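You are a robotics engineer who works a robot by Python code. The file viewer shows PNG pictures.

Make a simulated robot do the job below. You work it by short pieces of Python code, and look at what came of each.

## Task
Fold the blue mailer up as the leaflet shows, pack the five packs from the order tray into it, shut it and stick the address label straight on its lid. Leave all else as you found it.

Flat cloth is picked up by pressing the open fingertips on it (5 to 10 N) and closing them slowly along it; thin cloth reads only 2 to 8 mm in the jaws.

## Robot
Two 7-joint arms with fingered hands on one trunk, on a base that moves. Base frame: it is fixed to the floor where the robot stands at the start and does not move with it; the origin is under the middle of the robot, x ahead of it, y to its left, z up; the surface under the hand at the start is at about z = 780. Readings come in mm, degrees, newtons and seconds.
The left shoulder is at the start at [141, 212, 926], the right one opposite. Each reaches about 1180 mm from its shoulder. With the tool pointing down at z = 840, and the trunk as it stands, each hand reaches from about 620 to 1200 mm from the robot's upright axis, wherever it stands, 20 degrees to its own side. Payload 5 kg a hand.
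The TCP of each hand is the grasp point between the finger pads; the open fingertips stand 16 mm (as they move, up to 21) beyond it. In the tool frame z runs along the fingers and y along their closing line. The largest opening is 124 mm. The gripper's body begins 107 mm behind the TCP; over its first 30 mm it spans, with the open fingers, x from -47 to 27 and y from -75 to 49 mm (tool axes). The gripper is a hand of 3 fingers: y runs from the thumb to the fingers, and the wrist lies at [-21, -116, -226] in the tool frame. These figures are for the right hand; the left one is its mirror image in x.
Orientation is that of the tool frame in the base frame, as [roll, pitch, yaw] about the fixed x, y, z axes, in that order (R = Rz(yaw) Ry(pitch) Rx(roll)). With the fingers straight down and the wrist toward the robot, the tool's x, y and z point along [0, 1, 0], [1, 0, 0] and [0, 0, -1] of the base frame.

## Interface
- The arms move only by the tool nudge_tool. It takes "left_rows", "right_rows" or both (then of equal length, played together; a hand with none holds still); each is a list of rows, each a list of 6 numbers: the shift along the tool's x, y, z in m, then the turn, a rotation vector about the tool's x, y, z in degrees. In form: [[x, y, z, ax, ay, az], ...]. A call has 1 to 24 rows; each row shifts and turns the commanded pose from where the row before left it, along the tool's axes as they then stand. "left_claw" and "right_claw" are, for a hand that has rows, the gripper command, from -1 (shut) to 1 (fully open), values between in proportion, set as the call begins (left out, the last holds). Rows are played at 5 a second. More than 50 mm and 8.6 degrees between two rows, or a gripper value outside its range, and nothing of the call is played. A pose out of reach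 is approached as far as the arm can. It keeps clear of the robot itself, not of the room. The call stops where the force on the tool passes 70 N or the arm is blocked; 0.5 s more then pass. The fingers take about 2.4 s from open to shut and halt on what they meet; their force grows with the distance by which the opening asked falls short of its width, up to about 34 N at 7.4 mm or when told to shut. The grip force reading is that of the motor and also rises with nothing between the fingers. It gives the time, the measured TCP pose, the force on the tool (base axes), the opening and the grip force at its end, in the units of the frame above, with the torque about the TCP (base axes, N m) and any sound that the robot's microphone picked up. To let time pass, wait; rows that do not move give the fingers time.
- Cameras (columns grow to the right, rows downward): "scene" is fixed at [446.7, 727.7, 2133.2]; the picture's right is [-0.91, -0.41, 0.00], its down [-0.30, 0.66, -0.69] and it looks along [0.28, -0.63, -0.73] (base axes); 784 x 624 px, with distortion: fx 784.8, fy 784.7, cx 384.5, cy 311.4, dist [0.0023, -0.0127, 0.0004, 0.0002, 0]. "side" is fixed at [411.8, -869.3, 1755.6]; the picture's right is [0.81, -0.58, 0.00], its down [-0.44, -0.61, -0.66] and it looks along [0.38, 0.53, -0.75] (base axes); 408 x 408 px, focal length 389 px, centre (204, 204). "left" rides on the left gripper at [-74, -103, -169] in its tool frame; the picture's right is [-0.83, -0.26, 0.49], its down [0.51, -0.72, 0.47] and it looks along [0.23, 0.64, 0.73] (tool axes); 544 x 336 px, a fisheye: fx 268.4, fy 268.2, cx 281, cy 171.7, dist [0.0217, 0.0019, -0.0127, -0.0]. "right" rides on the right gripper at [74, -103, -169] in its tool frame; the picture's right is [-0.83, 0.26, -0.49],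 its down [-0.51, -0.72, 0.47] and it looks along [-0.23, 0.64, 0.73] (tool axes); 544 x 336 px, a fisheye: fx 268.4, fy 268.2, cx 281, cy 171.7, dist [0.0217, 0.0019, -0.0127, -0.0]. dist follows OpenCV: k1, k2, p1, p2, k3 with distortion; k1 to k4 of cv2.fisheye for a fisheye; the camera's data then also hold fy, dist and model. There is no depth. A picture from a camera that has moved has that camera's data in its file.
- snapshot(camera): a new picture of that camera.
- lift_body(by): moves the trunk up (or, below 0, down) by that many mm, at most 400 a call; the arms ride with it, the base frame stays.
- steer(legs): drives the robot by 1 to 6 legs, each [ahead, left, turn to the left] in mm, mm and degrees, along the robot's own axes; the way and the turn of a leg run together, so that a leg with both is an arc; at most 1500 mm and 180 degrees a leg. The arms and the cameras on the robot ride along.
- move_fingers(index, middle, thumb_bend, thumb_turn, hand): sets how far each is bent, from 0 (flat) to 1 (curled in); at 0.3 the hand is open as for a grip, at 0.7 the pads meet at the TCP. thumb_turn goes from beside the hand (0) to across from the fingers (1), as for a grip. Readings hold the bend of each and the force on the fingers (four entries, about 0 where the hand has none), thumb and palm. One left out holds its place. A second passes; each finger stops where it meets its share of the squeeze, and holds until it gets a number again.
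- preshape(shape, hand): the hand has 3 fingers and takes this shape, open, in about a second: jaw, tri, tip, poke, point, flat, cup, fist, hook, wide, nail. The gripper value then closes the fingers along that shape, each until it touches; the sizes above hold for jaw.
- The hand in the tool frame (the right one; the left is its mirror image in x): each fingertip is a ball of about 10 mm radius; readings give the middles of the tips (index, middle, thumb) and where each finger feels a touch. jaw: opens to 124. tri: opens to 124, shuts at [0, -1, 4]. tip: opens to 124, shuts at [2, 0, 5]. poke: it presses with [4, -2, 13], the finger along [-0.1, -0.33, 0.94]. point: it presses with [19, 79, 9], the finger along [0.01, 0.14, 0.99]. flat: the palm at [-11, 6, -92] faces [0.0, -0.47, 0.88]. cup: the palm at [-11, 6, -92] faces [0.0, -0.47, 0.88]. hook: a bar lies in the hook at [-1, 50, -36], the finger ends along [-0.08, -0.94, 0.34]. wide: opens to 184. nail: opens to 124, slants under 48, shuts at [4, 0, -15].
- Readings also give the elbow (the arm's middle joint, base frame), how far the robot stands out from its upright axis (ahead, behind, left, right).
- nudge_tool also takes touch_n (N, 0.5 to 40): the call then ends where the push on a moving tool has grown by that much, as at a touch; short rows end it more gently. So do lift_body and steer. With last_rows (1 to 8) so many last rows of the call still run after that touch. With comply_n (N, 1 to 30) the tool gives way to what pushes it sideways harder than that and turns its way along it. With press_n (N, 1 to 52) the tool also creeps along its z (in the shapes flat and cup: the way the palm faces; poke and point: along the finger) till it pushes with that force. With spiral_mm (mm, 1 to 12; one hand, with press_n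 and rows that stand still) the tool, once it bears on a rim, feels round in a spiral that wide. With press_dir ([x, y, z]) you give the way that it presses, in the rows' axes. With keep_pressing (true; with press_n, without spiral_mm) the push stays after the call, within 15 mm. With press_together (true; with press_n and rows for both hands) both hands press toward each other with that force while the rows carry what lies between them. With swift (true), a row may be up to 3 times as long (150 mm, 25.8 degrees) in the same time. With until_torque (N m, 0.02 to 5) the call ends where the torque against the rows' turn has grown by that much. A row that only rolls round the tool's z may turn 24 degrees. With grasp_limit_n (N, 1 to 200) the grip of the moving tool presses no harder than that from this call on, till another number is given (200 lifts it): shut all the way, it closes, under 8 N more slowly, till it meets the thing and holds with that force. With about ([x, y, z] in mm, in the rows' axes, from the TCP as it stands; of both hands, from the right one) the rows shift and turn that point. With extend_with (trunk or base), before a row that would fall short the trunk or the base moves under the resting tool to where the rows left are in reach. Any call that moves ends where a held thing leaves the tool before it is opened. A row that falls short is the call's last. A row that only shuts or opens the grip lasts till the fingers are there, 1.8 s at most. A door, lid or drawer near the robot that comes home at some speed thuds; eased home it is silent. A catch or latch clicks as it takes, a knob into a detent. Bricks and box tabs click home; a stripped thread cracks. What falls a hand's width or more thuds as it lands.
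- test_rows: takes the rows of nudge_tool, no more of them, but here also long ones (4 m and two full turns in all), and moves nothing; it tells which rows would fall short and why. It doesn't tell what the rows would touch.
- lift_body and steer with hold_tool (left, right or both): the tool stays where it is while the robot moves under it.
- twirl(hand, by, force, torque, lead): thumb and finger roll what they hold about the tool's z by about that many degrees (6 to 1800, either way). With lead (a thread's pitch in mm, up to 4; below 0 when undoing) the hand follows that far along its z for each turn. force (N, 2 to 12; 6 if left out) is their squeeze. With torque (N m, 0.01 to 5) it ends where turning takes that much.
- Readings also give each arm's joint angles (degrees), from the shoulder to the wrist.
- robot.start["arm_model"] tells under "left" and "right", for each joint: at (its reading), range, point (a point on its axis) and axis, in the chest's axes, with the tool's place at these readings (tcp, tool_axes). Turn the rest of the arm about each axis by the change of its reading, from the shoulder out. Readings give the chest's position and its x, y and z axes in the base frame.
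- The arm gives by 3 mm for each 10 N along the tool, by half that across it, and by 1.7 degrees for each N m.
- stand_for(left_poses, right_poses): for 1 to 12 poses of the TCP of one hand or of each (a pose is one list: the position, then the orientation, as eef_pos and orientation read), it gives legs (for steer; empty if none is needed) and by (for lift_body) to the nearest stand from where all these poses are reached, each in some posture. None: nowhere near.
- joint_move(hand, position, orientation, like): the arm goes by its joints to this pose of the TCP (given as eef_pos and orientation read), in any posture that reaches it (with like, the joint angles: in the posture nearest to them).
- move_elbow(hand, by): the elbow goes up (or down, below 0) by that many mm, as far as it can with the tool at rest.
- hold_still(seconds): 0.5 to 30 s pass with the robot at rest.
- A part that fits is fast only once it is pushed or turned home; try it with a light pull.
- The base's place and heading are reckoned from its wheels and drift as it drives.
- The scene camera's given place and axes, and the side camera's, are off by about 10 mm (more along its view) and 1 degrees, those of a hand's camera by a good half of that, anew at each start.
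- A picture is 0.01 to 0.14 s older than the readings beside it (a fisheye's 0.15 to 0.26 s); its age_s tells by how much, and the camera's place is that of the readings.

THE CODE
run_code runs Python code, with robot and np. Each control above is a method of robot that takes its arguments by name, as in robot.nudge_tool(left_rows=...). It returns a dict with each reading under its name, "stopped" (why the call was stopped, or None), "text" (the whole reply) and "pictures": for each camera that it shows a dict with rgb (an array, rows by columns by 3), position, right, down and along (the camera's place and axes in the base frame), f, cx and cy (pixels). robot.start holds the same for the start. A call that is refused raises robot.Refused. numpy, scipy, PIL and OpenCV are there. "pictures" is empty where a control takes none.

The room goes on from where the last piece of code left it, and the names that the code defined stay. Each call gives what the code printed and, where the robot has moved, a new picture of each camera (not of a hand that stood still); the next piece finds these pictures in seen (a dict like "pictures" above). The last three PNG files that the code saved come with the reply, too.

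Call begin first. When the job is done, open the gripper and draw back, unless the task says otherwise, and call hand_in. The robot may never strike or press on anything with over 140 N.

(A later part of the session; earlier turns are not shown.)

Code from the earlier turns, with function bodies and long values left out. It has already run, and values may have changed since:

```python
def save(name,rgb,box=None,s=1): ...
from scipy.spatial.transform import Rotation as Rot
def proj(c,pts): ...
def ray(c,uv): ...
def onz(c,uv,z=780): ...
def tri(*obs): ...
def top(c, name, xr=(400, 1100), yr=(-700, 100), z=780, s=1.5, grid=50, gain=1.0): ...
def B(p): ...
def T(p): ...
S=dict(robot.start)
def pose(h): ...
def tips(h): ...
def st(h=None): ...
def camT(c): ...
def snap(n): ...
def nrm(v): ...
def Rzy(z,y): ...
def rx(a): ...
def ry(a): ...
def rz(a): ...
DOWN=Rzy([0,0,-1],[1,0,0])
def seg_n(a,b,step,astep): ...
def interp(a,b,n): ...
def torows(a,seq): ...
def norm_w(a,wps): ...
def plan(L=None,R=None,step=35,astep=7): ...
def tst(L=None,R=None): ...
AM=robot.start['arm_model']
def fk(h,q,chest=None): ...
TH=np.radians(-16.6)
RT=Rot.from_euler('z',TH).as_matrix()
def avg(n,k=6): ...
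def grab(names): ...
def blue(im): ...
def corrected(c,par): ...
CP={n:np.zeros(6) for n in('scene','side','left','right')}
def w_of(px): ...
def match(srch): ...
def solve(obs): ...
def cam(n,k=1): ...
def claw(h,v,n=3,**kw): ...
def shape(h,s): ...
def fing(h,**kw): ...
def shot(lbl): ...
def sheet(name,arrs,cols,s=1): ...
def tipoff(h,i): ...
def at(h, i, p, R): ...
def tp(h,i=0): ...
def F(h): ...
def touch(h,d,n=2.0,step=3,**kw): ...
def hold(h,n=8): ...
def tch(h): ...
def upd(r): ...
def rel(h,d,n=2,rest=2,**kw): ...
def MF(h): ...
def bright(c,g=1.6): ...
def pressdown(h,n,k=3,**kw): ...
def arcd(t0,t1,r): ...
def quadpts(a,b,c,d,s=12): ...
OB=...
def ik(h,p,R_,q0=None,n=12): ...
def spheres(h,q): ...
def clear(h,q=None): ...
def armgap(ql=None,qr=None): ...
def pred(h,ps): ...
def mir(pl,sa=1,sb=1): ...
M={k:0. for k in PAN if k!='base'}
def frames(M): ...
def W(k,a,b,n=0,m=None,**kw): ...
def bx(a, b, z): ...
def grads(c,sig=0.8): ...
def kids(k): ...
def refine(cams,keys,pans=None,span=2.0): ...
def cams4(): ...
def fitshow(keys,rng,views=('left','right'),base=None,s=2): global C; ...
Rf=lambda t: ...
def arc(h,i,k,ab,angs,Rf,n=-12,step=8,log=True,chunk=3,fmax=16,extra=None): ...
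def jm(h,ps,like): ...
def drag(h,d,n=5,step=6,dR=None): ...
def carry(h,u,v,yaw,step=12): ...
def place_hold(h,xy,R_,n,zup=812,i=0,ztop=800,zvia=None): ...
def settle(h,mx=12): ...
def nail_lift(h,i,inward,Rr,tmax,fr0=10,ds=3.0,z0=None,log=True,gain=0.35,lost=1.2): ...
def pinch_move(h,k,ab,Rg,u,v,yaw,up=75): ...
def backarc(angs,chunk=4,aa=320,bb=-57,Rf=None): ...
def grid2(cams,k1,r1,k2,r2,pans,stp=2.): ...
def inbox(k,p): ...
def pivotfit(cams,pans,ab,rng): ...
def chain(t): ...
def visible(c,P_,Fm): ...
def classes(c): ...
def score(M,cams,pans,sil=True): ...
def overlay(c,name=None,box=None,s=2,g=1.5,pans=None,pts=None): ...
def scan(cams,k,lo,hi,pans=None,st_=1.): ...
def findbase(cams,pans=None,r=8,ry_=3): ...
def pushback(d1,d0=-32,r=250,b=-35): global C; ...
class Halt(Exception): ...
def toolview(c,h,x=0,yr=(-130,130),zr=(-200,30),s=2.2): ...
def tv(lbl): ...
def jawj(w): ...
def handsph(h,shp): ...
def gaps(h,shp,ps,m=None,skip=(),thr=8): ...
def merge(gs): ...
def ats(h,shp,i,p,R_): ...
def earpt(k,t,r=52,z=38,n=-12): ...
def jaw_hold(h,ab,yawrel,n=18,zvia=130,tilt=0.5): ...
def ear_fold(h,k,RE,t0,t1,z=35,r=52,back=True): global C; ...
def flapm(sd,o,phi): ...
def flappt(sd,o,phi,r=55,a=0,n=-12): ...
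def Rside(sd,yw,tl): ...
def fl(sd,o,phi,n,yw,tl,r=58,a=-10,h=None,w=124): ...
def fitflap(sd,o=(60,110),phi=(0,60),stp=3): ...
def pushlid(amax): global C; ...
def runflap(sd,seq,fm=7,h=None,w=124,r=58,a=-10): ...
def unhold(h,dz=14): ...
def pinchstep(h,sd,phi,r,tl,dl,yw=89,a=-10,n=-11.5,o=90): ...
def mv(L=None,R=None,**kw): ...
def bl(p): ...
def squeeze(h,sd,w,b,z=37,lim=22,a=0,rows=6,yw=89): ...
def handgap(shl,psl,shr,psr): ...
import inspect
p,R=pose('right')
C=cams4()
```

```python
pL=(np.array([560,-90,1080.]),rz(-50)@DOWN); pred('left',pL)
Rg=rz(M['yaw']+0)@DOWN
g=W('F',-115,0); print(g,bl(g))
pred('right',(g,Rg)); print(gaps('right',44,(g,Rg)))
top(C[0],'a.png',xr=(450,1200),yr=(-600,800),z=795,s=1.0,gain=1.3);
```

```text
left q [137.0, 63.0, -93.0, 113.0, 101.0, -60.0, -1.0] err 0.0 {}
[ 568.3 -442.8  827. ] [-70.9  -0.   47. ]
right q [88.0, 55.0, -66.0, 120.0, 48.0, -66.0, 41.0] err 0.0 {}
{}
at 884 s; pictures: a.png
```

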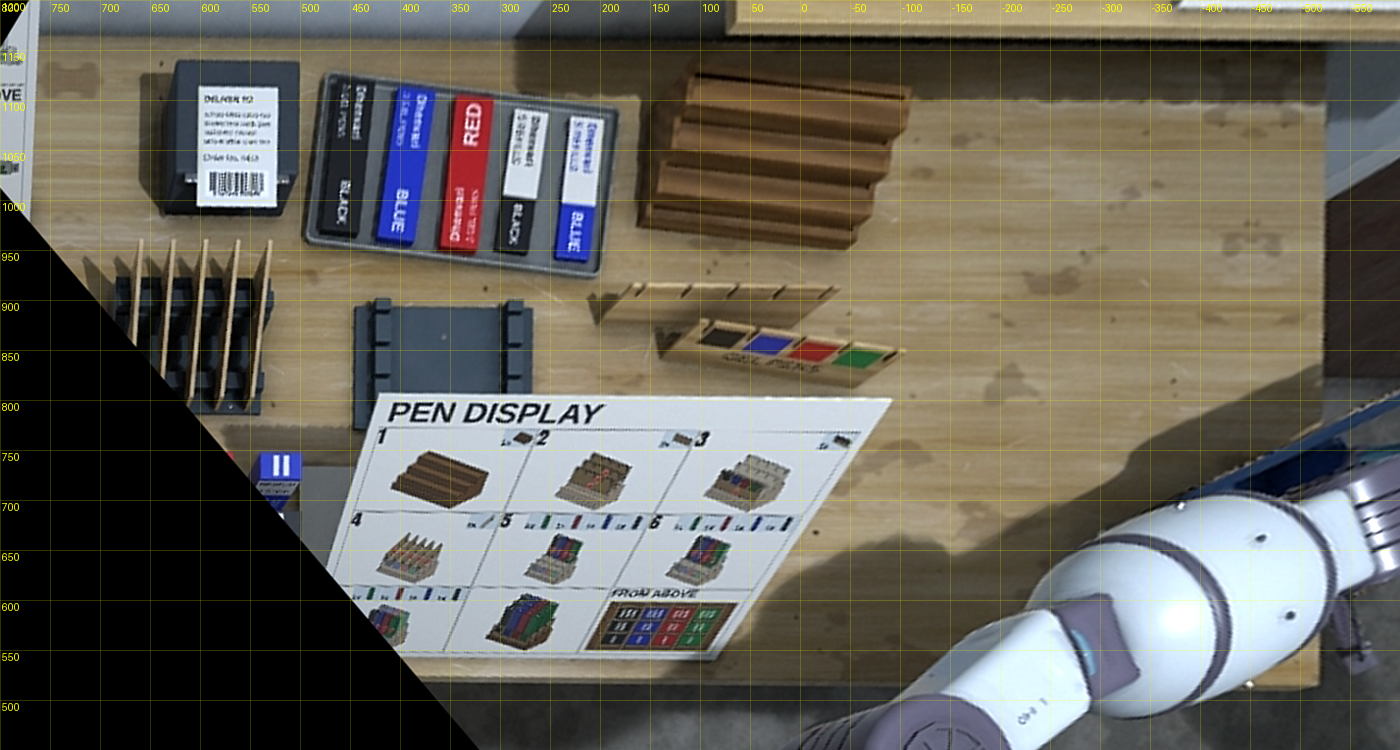

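```python
S0={k:S[k] for k in('chest position','chest axes')}
def setchest(u,v,hd=0,dz=0):
    lean=31.3-dz*0.06; ah=63.5-dz*0.28
    Rc=rz(hd)@ry(lean); S['chest position']=list(B(np.array([u,v,1188+dz])+rz(hd)@[ah,0,0])); S['chest axes']=(RT@Rc).T.tolist()
def unchest(): S.update(S0)
def ik_elb(h,p,R_,q0,zel=None):
    q,e=ik(h,p,R_,q0); return q,e
q0=[137,63,-93,113,101,-60,-1]
for (u,v,dz) in[(60,100,0),(100,100,0),(100,100,80),(140,100,80),(140,30,80)]:
    setchest(u,v,0,dz); print('stand',u,v,dz)
    for nm,p,R_ in[('p1',(1038,452,792),rz(-96)@DOWN),('p1y',(1038,452,792),rz(-96)@ry(10)@DOWN),('p5',(1012,220,792),rz(-95)@DOWN),('box',(700,-260,800),rz(-10)@DOWN)]:
        q,e=ik('left',np.array(p,float),R_,q0,n=20); print('  ',nm,q.round().tolist(),round(e,1),fk('left',q)[2][3].round(),{k:x for k,x in clear('left',q).items() if k!='table'})
unchest()
def ori(R_): return [float(x) for x in Rot.from_matrix(RT@R_).as_euler('xyz',degrees=True)]
def P6(p,R_): return [float(x) for x in B(np.array(p,float))]+ori(R_)
r=robot.stand_for(left_poses=[P6((1038,452,792),rz(-96)@DOWN),P6((1012,220,792),rz(-95)@DOWN),P6((700,-260,800),rz(-10)@DOWN)]); print(r['text'] if r and 'text' in r else r)
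```

```text
stand 60 100 0
   p1 [109.0, 31.0, -82.0, 33.0, 120.0, -82.0, -99.0] 53.0 [ 562.  525. 1095.] {'penleaf': (-4, 'fore'), 'wall': (74, 'fore')}
   p1y [114.0, 52.0, -92.0, 82.0, 120.0, -70.0, -74.0] 230.7 [ 460.  667. 1133.] {'penleaf': (-12, 'fore')}
   p5 [111.0, 12.0, -87.0, 22.0, 123.0, -80.0, -92.0] 0.0 [ 609.  374. 1092.] {'penleaf': (-14, 'fore'), 'shelf': (19, 'fore'), 'stairs': (23, 'hand'), 'wall': (32, 'fore')}
   box [116.0, -8.0, -104.0, 88.0, 47.0, -78.0, 96.0] 0.0 [ 607.  212. 1128.] {'penleaf': (51, 'fore')}
stand 100 100 0
   p1 [107.0, 28.0, -76.0, 27.0, 117.0, -90.0, -101.0] 43.4 [ 607.  507. 1078.] {'penleaf': (-23, 'fore'), 'wall': (32, 'fore')}
   p1y [112.0, 18.0, -92.0, 10.0, 119.0, -88.0, -107.0] 0.0 [ 640.  427. 1103.] {'penleaf': (-5, 'fore'), 'wall': (8, 'fore')}
   p5 [110.0, 23.0, -88.0, 45.0, 122.0, -72.0, -82.0] 0.0 [ 627.  465. 1091.] {'penleaf': (-14, 'fore'), 'shelf': (38, 'fore'), 'stairs': (23, 'hand'), 'wall': (32, 'fore')}
   box [116.0, -8.0, -104.0, 93.0, 47.0, -81.0, 99.0] 0.0 [ 646.  209. 1126.] {'penleaf': (25, 'fore')}
stand 100 100 80
   p1 [100.0, 66.0, -87.0, 106.0, 128.0, -58.0, -72.0] 395.8 [ 375.  736. 1197.] {'penleaf': (-25, 'hand')}
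   p1y [-66.0, -23.0, -147.0, 2.0, 0.0, -88.0, -172.0] 1901.8 [-272.  107. 1308.] {}
   p5 [101.0, 12.0, -89.0, 22.0, 124.0, -75.0, -95.0] 0.0 [ 617.  375. 1133.] {'penleaf': (17, 'fore'), 'shelf': (16, 'fore'), 'stairs': (23, 'hand'), 'wall': (32, 'fore')}
   box [104.0, -9.0, -107.0, 86.0, 40.0, -77.0, 98.0] 0.0 [ 614.  206. 1149.] {'penleaf': (60, 'fore')}
stand 140 100 80
   p1 [101.0, 25.0, -90.0, 19.0, 129.0, -85.0, -109.0] 22.6 [ 632.  481. 1139.] {'penleaf': (25, 'fore'), 'wall': (23, 'fore')}
   p1y [102.0, 21.0, -94.0, 15.0, 122.0, -82.0, -107.0] 0.0 [ 645.  446. 1145.] {'penleaf': (30, 'fore'), 'wall': (8, 'fore')}
   p5 [101.0, 23.0, -90.0, 45.0, 123.0, -68.0, -85.0] 0.0 [ 637.  464. 1135.] {'penleaf': (20, 'fore'), 'shelf': (35, 'fore'), 'stairs': (23, 'hand'), 'wall': (32, 'fore')}
   box [104.0, -9.0, -107.0, 91.0, 39.0, -80.0, 101.0] 0.0 [ 652.  203. 1145.] {'penleaf': (40, 'fore')}
stand 140 30 80
   p1 [86.0, -23.0, -101.0, 2.0, 113.0, -115.0, -168.0] 663.1 [ 562.   22. 1035.] {'penleaf': (39, 'fore'), 'plates': (-31, 'fore'), 'stairs': (23, 'fore')}
   p1y [104.0, 1.0, -99.0, 2.0, 117.0, -104.0, -138.0] 248.7 [ 666.  216. 1151.] {'penleaf': (41, 'fore'), 'shelf': (-73, 'fore'), 'plates': (77, 'hand'), 'stairs': (59, 'hand'), 'wall': (-20, 'fore')}
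   p5 [101.0, 26.0, -90.0, 43.0, 124.0, -71.0, -90.0] 0.0 [ 626.  423. 1138.] {'penleaf': (23, 'fore'), 'shelf': (26, 'fore'), 'stairs': (23, 'hand'), 'wall': (32, 'fore')}
   box [104.0, -1.0, -107.0, 100.0, 37.0, -82.0, 102.0] 0.0 [ 663.  202. 1142.] {'penleaf': (34, 'fore')}
legs: [[525.0, 225.0, 0.0]]
by: 0.0
at 884 s; pictures: scene, side
```

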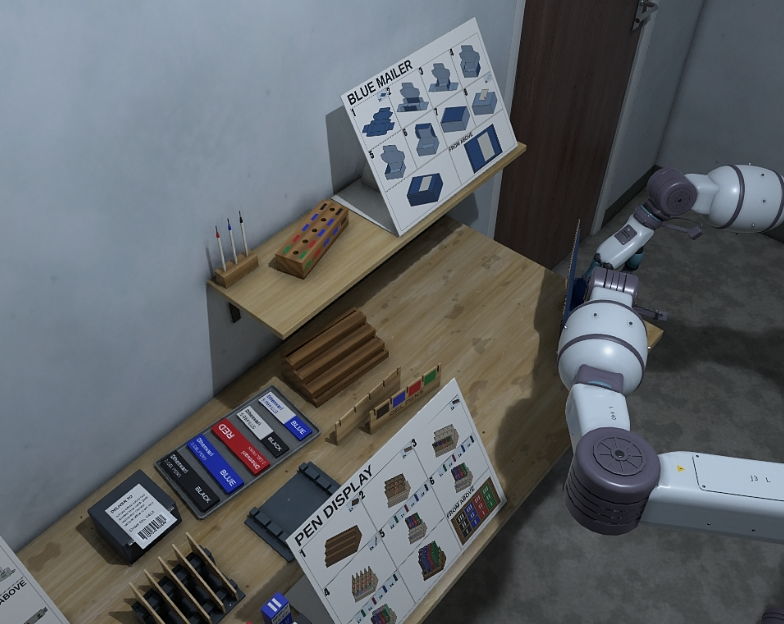

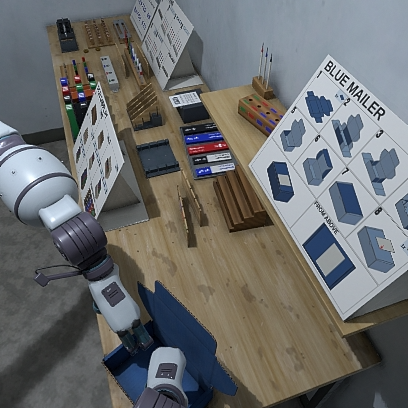

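```python
p,R=pose('left'); mv(L=[p+[0,0,60],(np.array([520,-60,1100.]),rz(-50)@DOWN)],quiet=True)
p,R=pose('right'); mv(R=[p+[0,0,40]],quiet=True); claw('right',44/62-1,5,grasp_limit_n=200)
Rg=rz(M['yaw'])@DOWN
g=W('F',-115,30)
print(gaps('right',44,(g,Rg)), merge([gaps('right',44,ps) for ps in interp(pose('right'),(g+[0,0,75],Rg),8)]))
mv(R=[(g+[0,0,75],Rg)],step=25,quiet=True); st()
C=cams4(); print(refine(C,['u','v','yaw']),refine(C,['F','Bk','lid']))
overlay(C[3],'b.png');
```

```text
{} {}
left p [ 521.9  -58.6 1099.7] y [0.63, -0.77, -0.01] z [-0.0, 0.01, -1.0] F [0.4 0.  0.3] w 57.7 g 0.0 elb [ 150.  346. 1239.] q [137.0, 68.0, -90.0, 117.0, 103.0, -64.0, -2.0]
right p [ 557.3 -416.4  903.2] y [0.91, 0.41, -0.0] z [-0.0, -0.0, -1.0] F [ 0.2 -0.   0. ] w 42.6 g 0.1 elb [ 258. -867. 1053.] q [95.0, 53.0, -66.0, 123.0, 53.0, -73.0, 44.0]
{'u': 632.4, 'v': -412.6, 'yaw': 23.2} {'F': 88.5, 'Bk': 86.0, 'lid': -1.5}
at 891 s; pictures: scene, right, left, side, b.png
```

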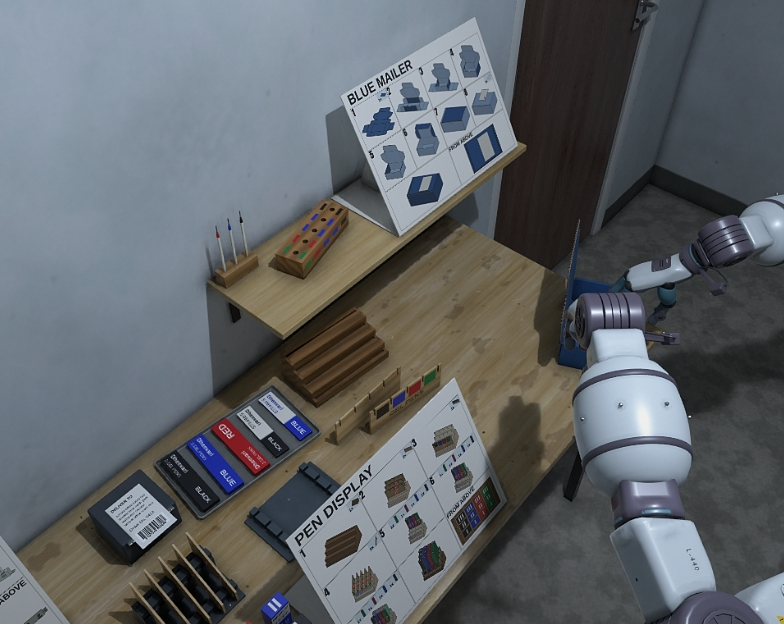

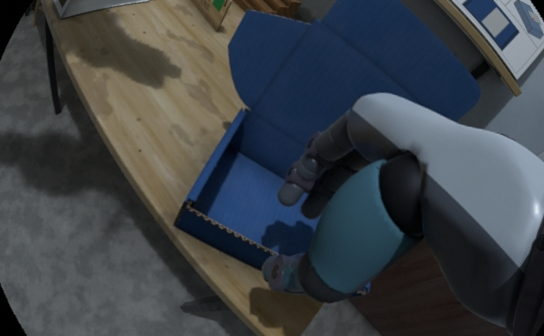

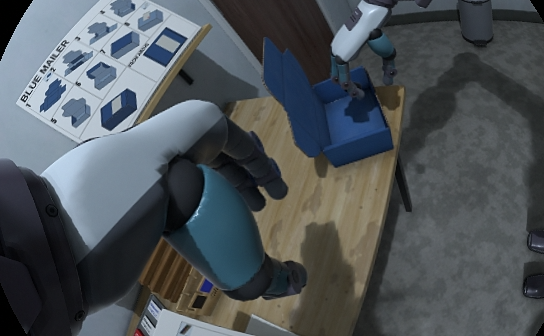

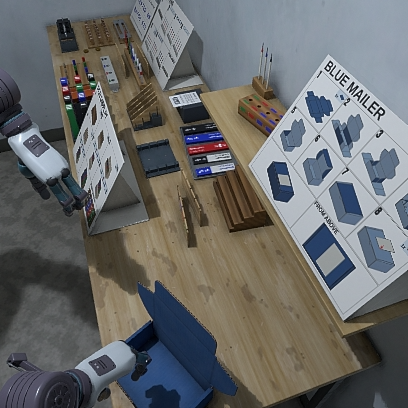

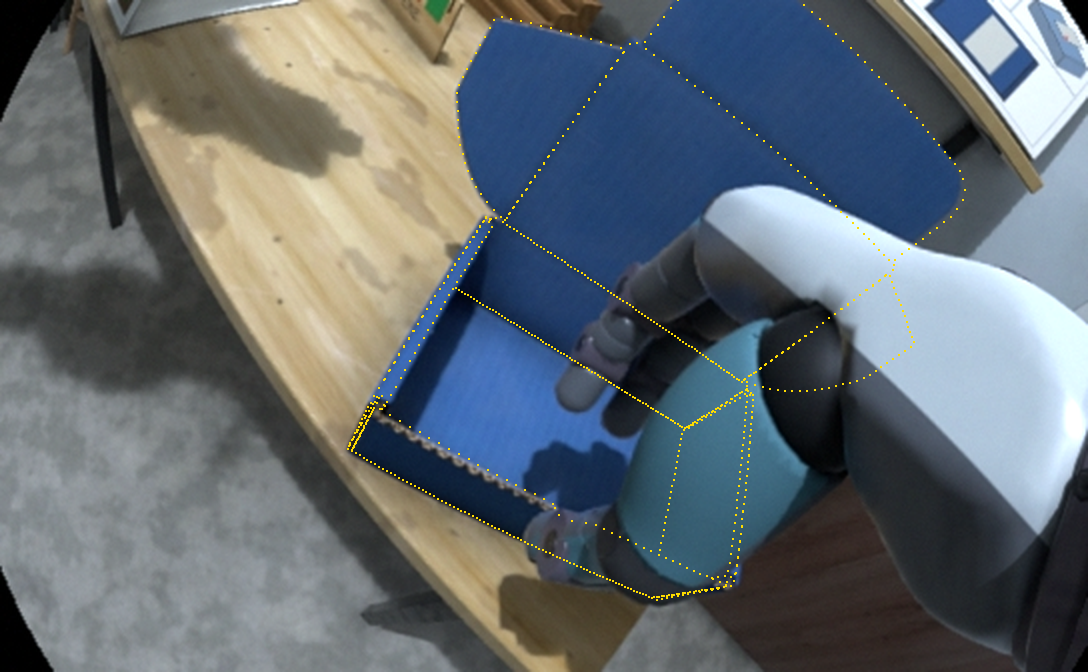

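```python
Rg=rz(M['yaw'])@DOWN
pinch_move('right','F',(-115,30),Rg,680,-290,-2)
C=cams4(); print(refine(C,['u','v','yaw'],span=6),refine(C,['u','v','yaw']),refine(C,['F','Bk','lid']))
overlay(C[3],'b.png');
```

```text
0.0 [8.6, 0.9, 0.0, 0.0, 8.7, 0.0] [0.5 0.  0.4]
right p [ 610.7 -256.4  828.1] y [1.0, -0.03, 0.0] z [0.0, -0.0, -1.0] F [-0.3  0.2  0.4] w 0.0 g 9.5 elb [ 360. -686.  976.] q [92.0, 26.0, -72.0, 108.0, 30.0, -93.0, 74.0]
{'u': 676.9, 'v': -286.4, 'yaw': 1.5} {'u': 676.9, 'v': -286.4, 'yaw': 1.5} {'F': 87.5, 'Bk': 84.5, 'lid': 0.7}
at 904 s; pictures: scene, right, side, b.png
```

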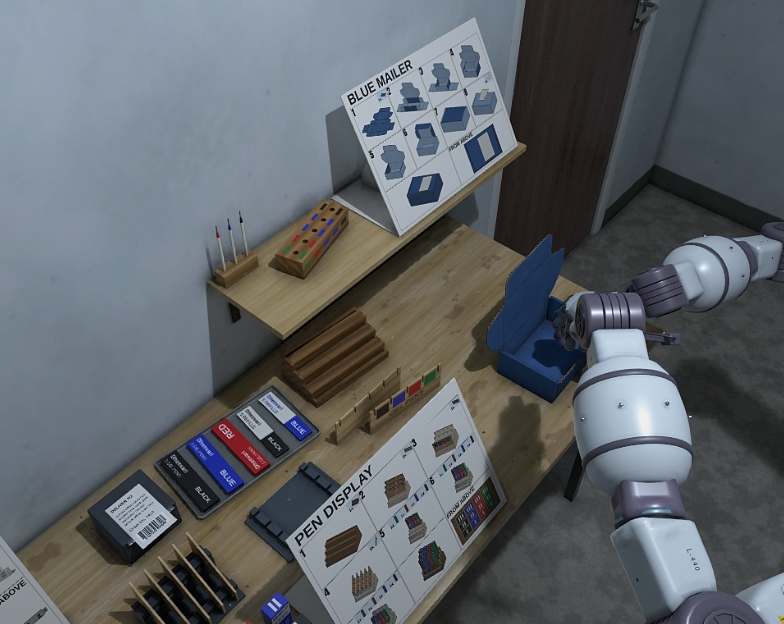

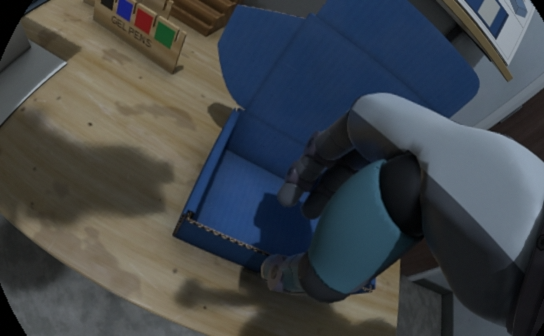

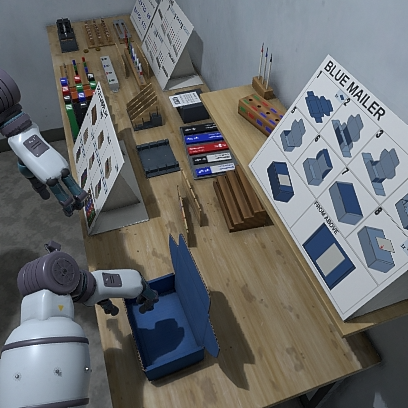

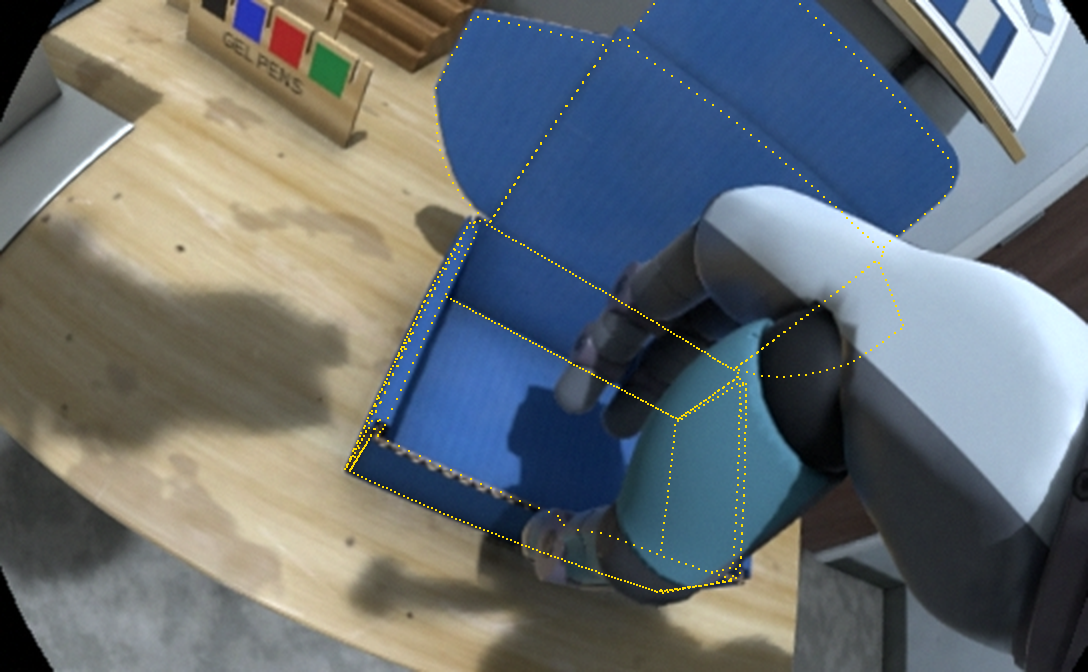

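```python
p,R=pose('right')
pR=(np.array([380,-620,1120.]),rz(40)@DOWN); pL=(np.array([420,60,1120.]),rz(-135)@DOWN)
pred('right',pR); pred('left',pL)
mv(R=[p+[-30,0,120],pR],L=[pose('left'),pL],quiet=True); st()
c=cam('left'); save('a.png',bright(c,1.8),None,2)
print(S['stands out'])
```

```text
right q [95.0, 91.0, -39.0, 134.0, 104.0, -71.0, 7.0] err 0.0 {}
left q [132.0, 69.0, -83.0, 104.0, 137.0, -108.0, -88.0] err 0.0 {}
left p [ 417.9   57.7 1121.6] y [-0.7, -0.71, 0.0] z [0.0, -0.01, -1.0] F [-0.3  0.   1. ] w 57.7 g 0.0 elb [ 152.  345. 1221.] q [130.0, 69.0, -81.0, 104.0, 136.0, -108.0, -87.0]
right p [ 378.7 -618.6 1120.8] y [0.77, 0.64, -0.0] z [-0.0, 0.0, -1.0] F [-0.4 -0.2 -1.6] w 44.0 g 0.0 elb [  -7. -994. 1204.] q [97.0, 91.0, -40.0, 134.0, 104.0, -71.0, 8.0]
[711.0, 277.0, 728.0, 773.0]
at 909 s; pictures: scene, right, left, side, a.png
```

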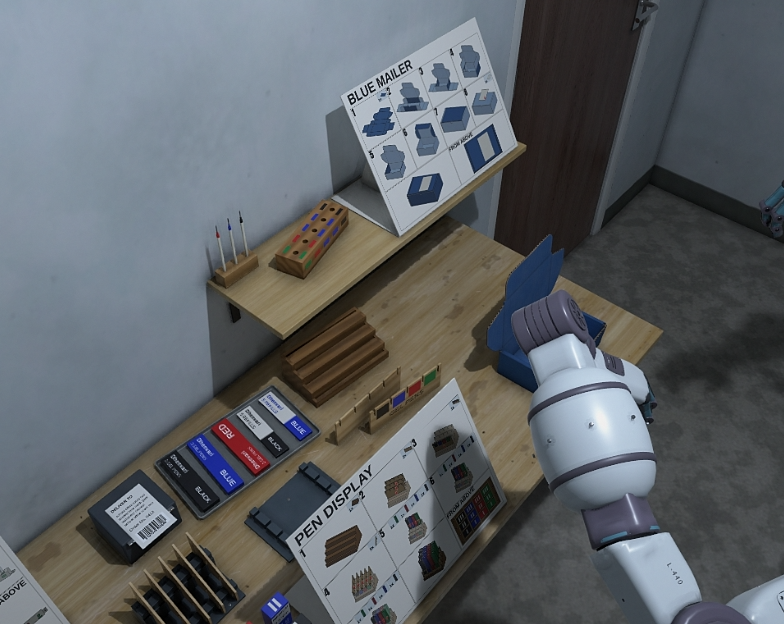

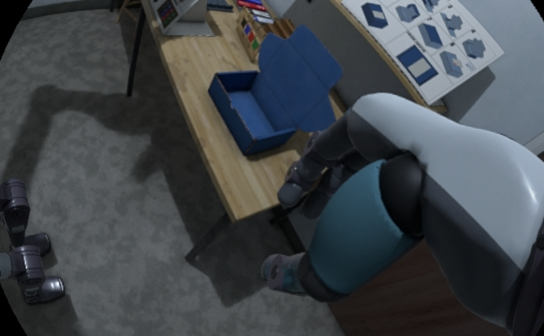

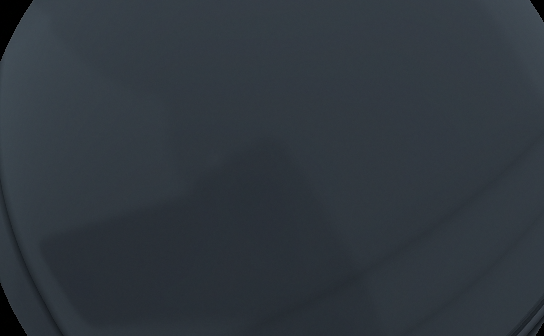

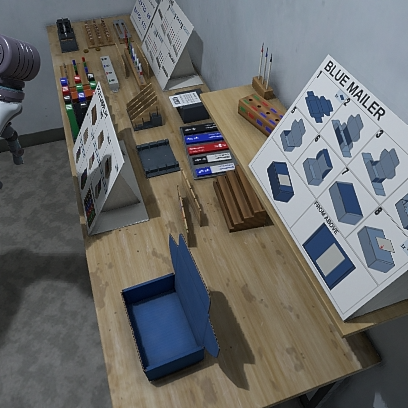

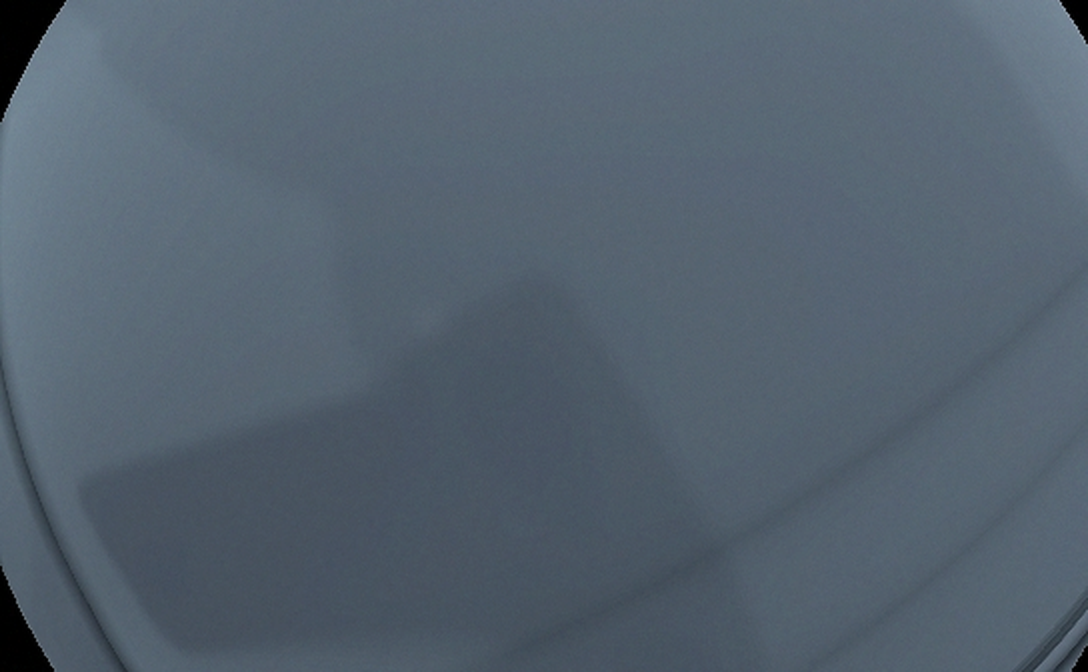

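```python
pL=(np.array([360,150,1120.]),rz(-85)@DOWN); pR=(np.array([330,-760,1120.]),rz(80)@DOWN)
pred('right',pR); pred('left',pL)
mv(R=[pR],L=[pL],quiet=True); st()
cl,cr=cam('left'),cam('right'); save('a.png',bright(cl,1.8),None,2); save('b.png',bright(cr,1.8),None,2)
print(S['stands out'])
```

```text
right q [98.0, 101.0, -49.0, 117.0, 134.0, -84.0, -58.0] err 0.0 {}
left q [132.0, 91.0, -80.0, 112.0, 131.0, -90.0, -57.0] err 0.0 {}
left p [ 360.8  150.8 1120.3] y [0.09, -1.0, 0.0] z [0.0, -0.0, -1.0] F [ 0.2 -0.6 -0.3] w 57.7 g 0.0 elb [ -32.  389. 1196.] q [130.0, 91.0, -78.0, 112.0, 131.0, -90.0, -58.0]
right p [ 330.7 -760.7 1120.8] y [0.17, 0.99, 0.0] z [0.0, 0.0, -1.0] F [ 1.  -0.6  0.5] w 43.9 g 0.1 elb [ -83. -989. 1229.] q [99.0, 101.0, -50.0, 117.0, 134.0, -84.0, -58.0]
[560.0, 277.0, 765.0, 765.0]
at 912 s; pictures: scene, right, left, side, a.png, b.png
```

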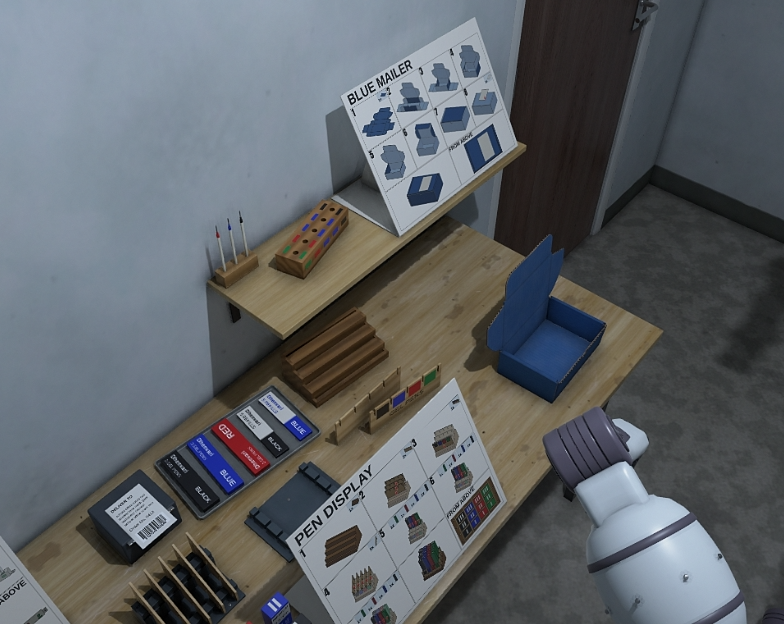

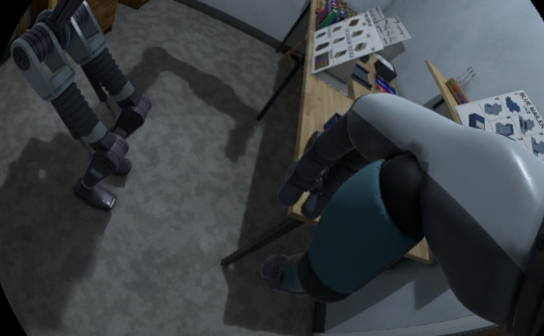

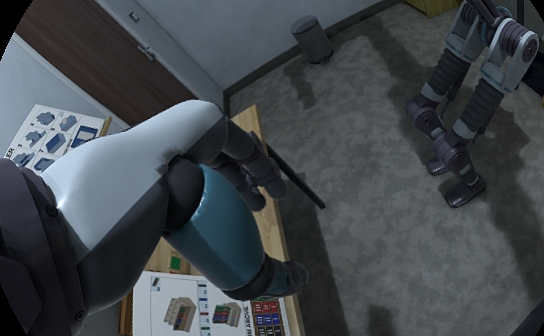

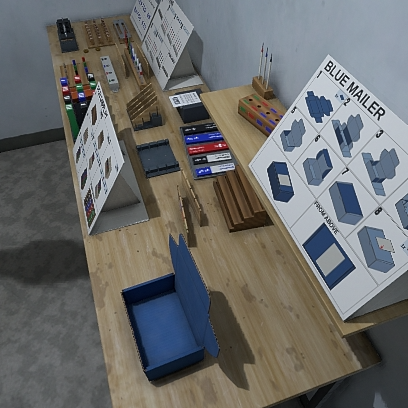

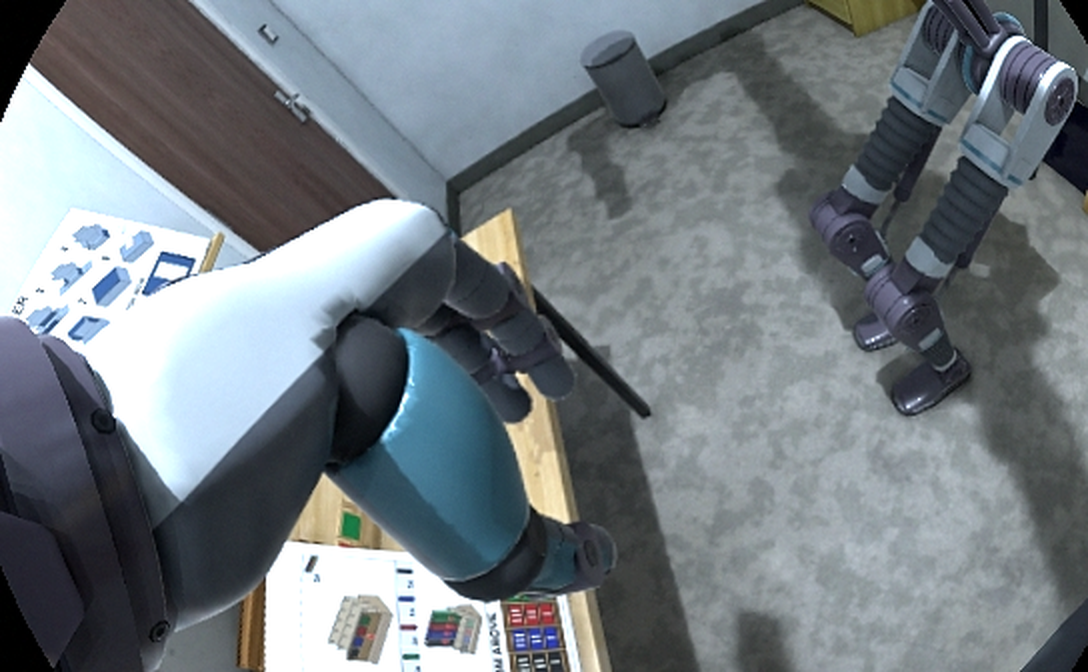

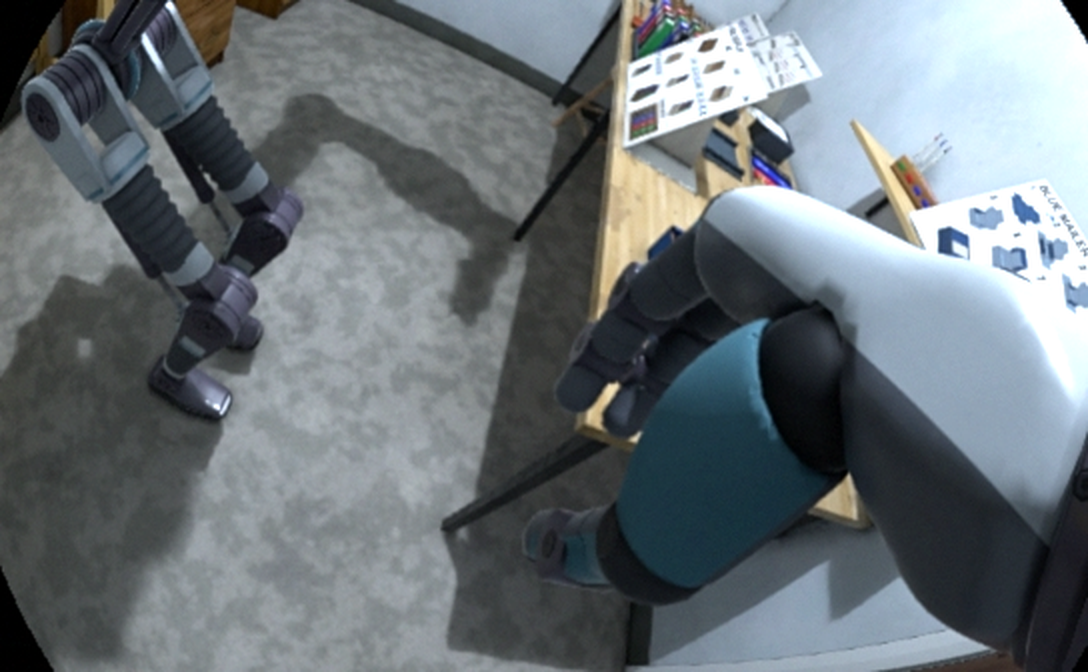

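```python
print('toe R',onz(cr,[228/2,402/2],15),'toe L',onz(cl,[897/2,403/2],15),'legs',onz(cr,[447/2,527/2],0),onz(cr,[517/2,238/2],0))
for c,uv,v in[(cr,(255/2,290/2),-405),(cl,(866/2,290/2),-205),(cr,(130/2,150/2),-405),(cr,(120/2,60/2),-405)]:
    d=ray(c,np.array(uv,float)); d=np.ravel(d); o=np.array(c['position']); print(o+d*(v-o[1])/d[1])
```

```text
toe R [  -5.2 -397.4   15. ] toe L [ -22.8 -196.    15. ] legs [ 602.9 -505.2    0. ] [616.8 535.7   0. ]
[  59.3 -405.   554.9]
[  43.8 -205.   538.3]
[-156.3 -405.   746.6]
[-167.  -405.   887.3]
at 912 s; pictures: none, as the robot has not moved
```

```python
from scipy.optimize import least_squares
def ikz(h,p,R_,zel,q0):
    lo,hi=np.array(AM[h]['range']).T
    def f(q):
        a,b,pts,_=fk(h,q); return np.r_[a-p,300*Rot.from_matrix(R_@b.T).as_rotvec(),0.1*(pts[3][2]-zel)]
    r=least_squares(f,np.clip(np.array(q0,float),lo+1,hi-1),bounds=(lo,hi)); return r.x,np.linalg.norm(r.fun[:6])
for (u,v,dz) in[(230,80,0),(230,80,100),(230,160,100),(260,80,150)]:
    setchest(u,v,0,dz); print('stand',u,v,dz)
    for nm,p,R_,q0 in[('p1',(1038,452,792),rz(-96)@DOWN,[110,30,-90,50,120,-70,-80]),('p5',(1012,220,792),rz(-95)@DOWN,[110,30,-90,50,120,-70,-80]),('box',(690,-286,800),rz(1)@DOWN,[104,-9,-107,91,39,-80,101])]:
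        for ze in(1180,1260):
            q,e=ikz('left',np.array(p,float),R_,ze+dz*0.5,q0); print('  ',nm,q.round().tolist(),round(e,1),fk('left',q)[2][3].round(),{k:x for k,x in clear('left',q).items() if k not in('table','stairs')})
unchest()
```

```text
stand 230 80 0
   p1 [125.0, 47.0, -120.0, 63.0, 146.0, -68.0, -100.0] 0.0 [ 663.  618. 1180.] {'wall': (5, 'fore')}
   p1 [134.0, 41.0, -141.0, 63.0, 164.0, -64.0, -109.0] 0.4 [ 684.  588. 1232.] {'wall': (6, 'fore')}
   p5 [124.0, 39.0, -114.0, 80.0, 135.0, -52.0, -76.0] 0.0 [ 704.  567. 1180.] {'penleaf': (74, 'fore'), 'shelf': (38, 'fore'), 'wall': (32, 'fore')}
   p5 [136.0, 32.0, -138.0, 80.0, 161.0, -45.0, -91.0] 0.0 [ 724.  521. 1260.] {'shelf': (38, 'fore'), 'wall': (32, 'fore')}
   box [123.0, -19.0, -110.0, 102.0, 57.0, -91.0, 127.0] 0.0 [ 754.  108. 1180.] {'penleaf': (68, 'fore')}
   box [134.0, -23.0, -116.0, 102.0, 65.0, -80.0, 133.0] 0.0 [ 731.   75. 1260.] {}
stand 230 80 100
   p1 [111.0, 36.0, -129.0, 46.0, 160.0, -67.0, -112.0] 0.0 [ 683.  553. 1230.] {'wall': (5, 'fore')}
   p1 [113.0, 36.0, -134.0, 47.0, 164.0, -67.0, -114.0] 1.2 [ 687.  549. 1240.] {'wall': (6, 'fore')}
   p5 [111.0, 32.0, -118.0, 68.0, 142.0, -50.0, -87.0] 0.0 [ 702.  520. 1230.] {'shelf': (38, 'fore'), 'wall': (32, 'fore')}
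   p5 [119.0, 27.0, -136.0, 68.0, 164.0, -45.0, -99.0] 0.4 [ 722.  486. 1283.] {'shelf': (37, 'fore'), 'wall': (32, 'fore')}
   box [111.0, -20.0, -119.0, 94.0, 51.0, -84.0, 128.0] 0.0 [ 720.   98. 1230.] {}
   box [117.0, -23.0, -123.0, 94.0, 56.0, -78.0, 132.0] 0.9 [ 713.   77. 1270.] {}
stand 230 160 100
   p1 [111.0, 36.0, -123.0, 54.0, 152.0, -62.0, -104.0] 0.0 [ 687.  626. 1230.] {'wall': (5, 'fore')}
   p1 [115.0, 33.0, -135.0, 54.0, 164.0, -60.0, -109.0] 0.8 [ 699.  610. 1255.] {'wall': (6, 'fore')}
   p5 [111.0, 26.0, -119.0, 68.0, 142.0, -46.0, -82.0] 0.0 [ 724.  555. 1230.] {'shelf': (38, 'fore'), 'wall': (32, 'fore')}
   p5 [119.0, 21.0, -136.0, 68.0, 164.0, -42.0, -94.0] 0.4 [ 740.  520. 1282.] {'shelf': (38, 'fore'), 'wall': (32, 'fore')}
   box [97.0, -23.0, -108.0, 82.0, 40.0, -91.0, 114.0] 3.6 [ 685.  153. 1133.] {'penleaf': (21, 'fore')}
   box [98.0, -23.0, -109.0, 82.0, 41.0, -90.0, 115.0] 6.0 [ 688.  154. 1142.] {'penleaf': (28, 'fore')}
stand 260 80 150
   p1 [105.0, 36.0, -130.0, 46.0, 162.0, -65.0, -115.0] 0.0 [ 698.  549. 1255.] {'wall': (5, 'fore')}
   p1 [106.0, 35.0, -133.0, 46.0, 164.0, -64.0, -116.0] 1.2 [ 700.  548. 1261.] {'wall': (6, 'fore')}
   p5 [104.0, 32.0, -119.0, 67.0, 143.0, -47.0, -90.0] 0.0 [ 717.  516. 1255.] {'shelf': (38, 'fore'), 'wall': (32, 'fore')}
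   p5 [112.0, 27.0, -136.0, 67.0, 164.0, -43.0, -101.0] 0.5 [ 738.  485. 1302.] {'shelf': (37, 'fore'), 'wall': (32, 'fore')}
   box [105.0, -22.0, -124.0, 92.0, 49.0, -81.0, 131.0] 0.0 [ 724.   81. 1255.] {}
   box [106.0, -23.0, -125.0, 92.0, 50.0, -80.0, 132.0] 1.5 [ 724.   78. 1264.] {}
at 912 s; pictures: none, as the robot has not moved
```

```python
for (u,v,dz) in[(240,0,60),(240,-40,60)]:
    setchest(u,v,0,dz); print('stand',u,v,dz)
    for nm,p,R_,q0 in[('p1',(1038,452,792),rz(-96)@DOWN,[110,30,-90,50,120,-70,-80]),('p5',(1012,220,792),rz(-95)@DOWN,[110,30,-90,50,120,-70,-80]),('box',(690,-286,800),rz(1)@DOWN,[104,-9,-107,91,39,-80,101])]:
        for ze in(1190,):
            q,e=ikz('left',np.array(p,float),R_,ze,q0); print('  ',nm,q.round().tolist(),round(e,1),fk('left',q)[2][3].round(),{k:x for k,x in clear('left',q).items() if k not in('table','stairs')})
unchest()
C=cams4(); Mb=dict(M); print('fixed only',refine(C[:2],['u','v','yaw'])); Mfix=dict(M); M.update(Mb)
print(CP)
print(T([S['robot x, y, heading'][0],S['robot x, y, heading'][1],0]))
```

```text
stand 240 0 60
   p1 [113.0, 44.0, -117.0, 47.0, 148.0, -75.0, -111.0] 0.0 [ 665.  524. 1190.] {'penleaf': (72, 'fore'), 'wall': (5, 'fore')}
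   p5 [112.0, 43.0, -109.0, 73.0, 133.0, -56.0, -84.0] 0.0 [ 676.  511. 1190.] {'penleaf': (71, 'fore'), 'shelf': (38, 'fore'), 'wall': (32, 'fore')}
   box [114.0, -10.0, -115.0, 110.0, 47.0, -92.0, 129.0] 0.0 [ 768.   96. 1190.] {'penleaf': (82, 'fore')}
stand 240 -40 60
   p1 [113.0, 43.0, -124.0, 40.0, 154.0, -78.0, -116.0] 0.0 [ 673.  474. 1190.] {'penleaf': (71, 'fore'), 'wall': (5, 'fore')}
   p5 [112.0, 45.0, -109.0, 72.0, 134.0, -59.0, -88.0] 0.0 [ 664.  485. 1190.] {'penleaf': (69, 'fore'), 'shelf': (38, 'fore'), 'wall': (32, 'fore')}
   box [114.0, -6.0, -115.0, 115.0, 46.0, -92.0, 130.0] 0.0 [ 775.   92. 1190.] {'penleaf': (86, 'fore')}
fixed only {'u': 677.3, 'v': -286.9, 'yaw': 1.9}
{'scene': array([ -1.2,  -1. , -14. ,   0.3,   0.4,   0.3]), 'side': array([-6.2, -0.1,  1. , -0.3,  0.5,  0.3]), 'left': array([ 0.9, -1.2, -5.3,  0.6, -0.2, -0.1]), 'right': array([-2.7, -2.5,  3.3, -0.6,  0.2,  0.3])}
[-122.1 -304.6    0. ]
at 912 s; pictures: none, as the robot has not moved
```

```python
pR=(np.array([210,-900,1100.]),rz(50)@DOWN); pred('right',pR)
pL=(np.array([400,120,1130.]),rz(-60)@DOWN); pred('left',pL)
mv(R=[pR],L=[pL],quiet=True)
r=upd(robot.lift_body(by=60)); print(r['stopped']); st()
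def rob(): x=S['robot x, y, heading']; return np.r_[T([x[0],x[1],0])[:2],x[2]-TH].round(1)
r=upd(robot.steer(legs=[[0,295,0]])); print(r['stopped'],rob())
r=upd(robot.steer(legs=[[250,0,0]])); print(r['stopped'],rob(),S['stands out']); st(); print(clear('left'),clear('right'))
```

```text
right q [103.0, 128.0, -64.0, 117.0, 137.0, -75.0, -60.0] err 0.0 {}
left q [131.0, 90.0, -76.0, 116.0, 120.0, -79.0, -31.0] err 0.0 {}
None
left p [ 401.4  120.5 1187.4] y [0.5, -0.87, -0.01] z [-0.01, 0.01, -1.0] F [0.3 0.1 0.9] w 57.7 g 0.1 elb [ -19.  386. 1254.] q [107.0, 89.0, -57.0, 115.0, 119.0, -79.0, -31.0]
right p [ 210.9 -899.3 1159.6] y [0.64, 0.77, -0.01] z [-0.01, 0.0, -1.0] F [0.8 0.1 0.6] w 44.0 g 0.1 elb [-281. -924. 1336.] q [99.0, 126.0, -64.0, 116.0, 136.0, -75.0, -59.0]
None [-129.8   -5.8  -15.7]
None [121.8  -1.6 -15.8] [595.0, 260.0, 767.0, 794.0]
left p [ 646.5  417.9 1189.1] y [0.5, -0.87, -0.01] z [-0.0, 0.01, -1.0] F [-0.7 -0.2 -0.1] w 57.7 g 0.0 elb [ 229.  690. 1255.] q [107.0, 89.0, -57.0, 115.0, 119.0, -79.0, -31.0]
right p [ 449.7 -601.  1161.3] y [0.64, 0.76, -0.0] z [-0.01, 0.0, -1.0] F [-0.8  0.5 -0.8] w 44.0 g 0.1 elb [ -40. -621. 1334.] q [99.0, 126.0, -64.0, 116.0, 136.0, -75.0, -58.0]
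{} {}
at 920 s; pictures: scene, right, left, side
```

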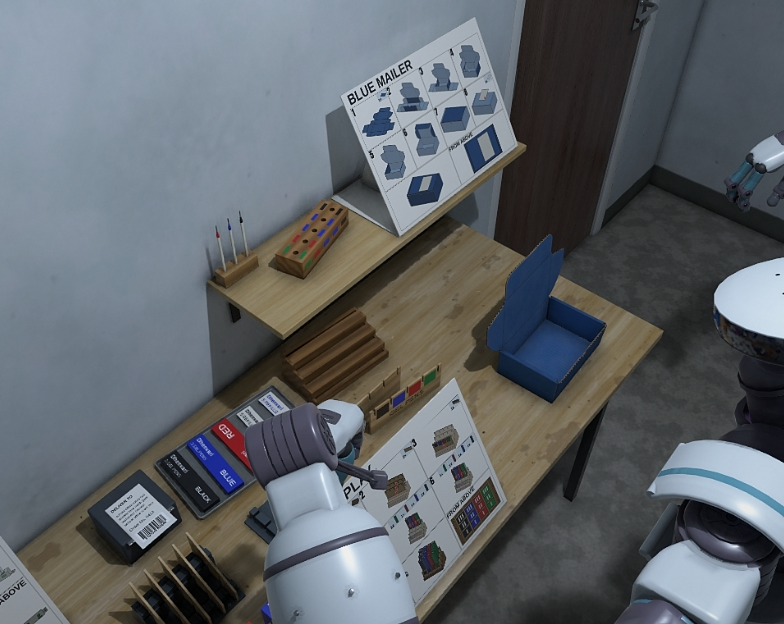

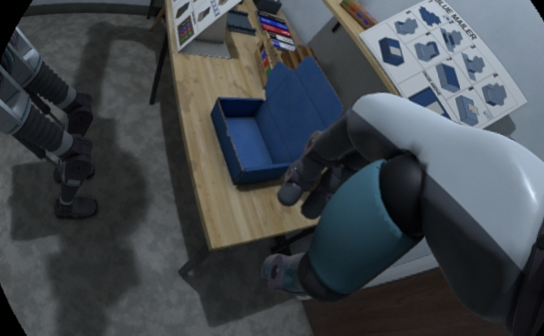

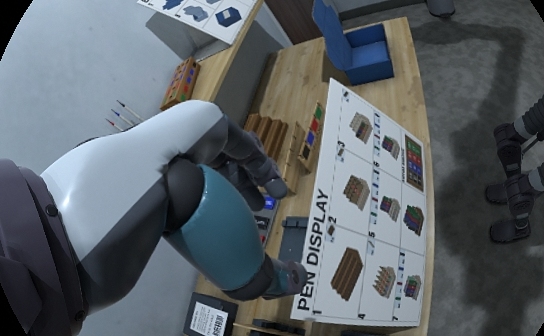

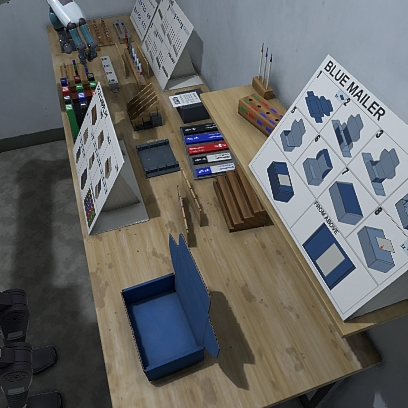

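```python
def rob(): x=S['robot x, y, heading']; return np.r_[T([x[0],x[1],0])[:2],x[2]+16.6].round(1)
r=upd(robot.steer(legs=[[115,0,0]])); print(r['stopped'],rob(),S['stands out'],T(S['chest position']))
pR=(np.array([560,-520,980.]),rz(45)@DOWN); pred('right',pR)
mv(R=[pR],quiet=True); st()
C=cams4(); 
print('right only',refine([C[3]],['u','v','yaw'],span=5),refine([C[3]],['u','v','yaw']))
overlay(C[3],'a.png'); overlay(C[2],'b.png');
```

```text
None [236.1   1.6   0.5] [595.0, 260.0, 767.0, 794.0] [ 288.5   -0.3 1251.1]
right q [97.0, 127.0, -86.0, 131.0, 123.0, -48.0, -56.0] err 0.0 {}
left p [ 763.1  419.2 1190. ] y [0.5, -0.87, -0.01] z [-0.0, 0.01, -1.0] F [-0.1  0.8  0.1] w 57.7 g 0.0 elb [ 343.  687. 1251.] q [107.0, 89.0, -57.0, 115.0, 119.0, -79.0, -31.0]
right p [ 557.8 -519.1  979.6] y [0.71, 0.7, -0.0] z [-0.0, -0.0, -1.0] F [ 0.6  0.4 -0.9] w 44.0 g 0.1 elb [  69. -615. 1337.] q [96.0, 128.0, -86.0, 132.0, 123.0, -47.0, -57.0]
right only {'u': 672.1, 'v': -298.2, 'yaw': 1.4} {'u': 672.1, 'v': -296.3, 'yaw': 1.4}
at 924 s; pictures: scene, right, left, side, a.png, b.png
```

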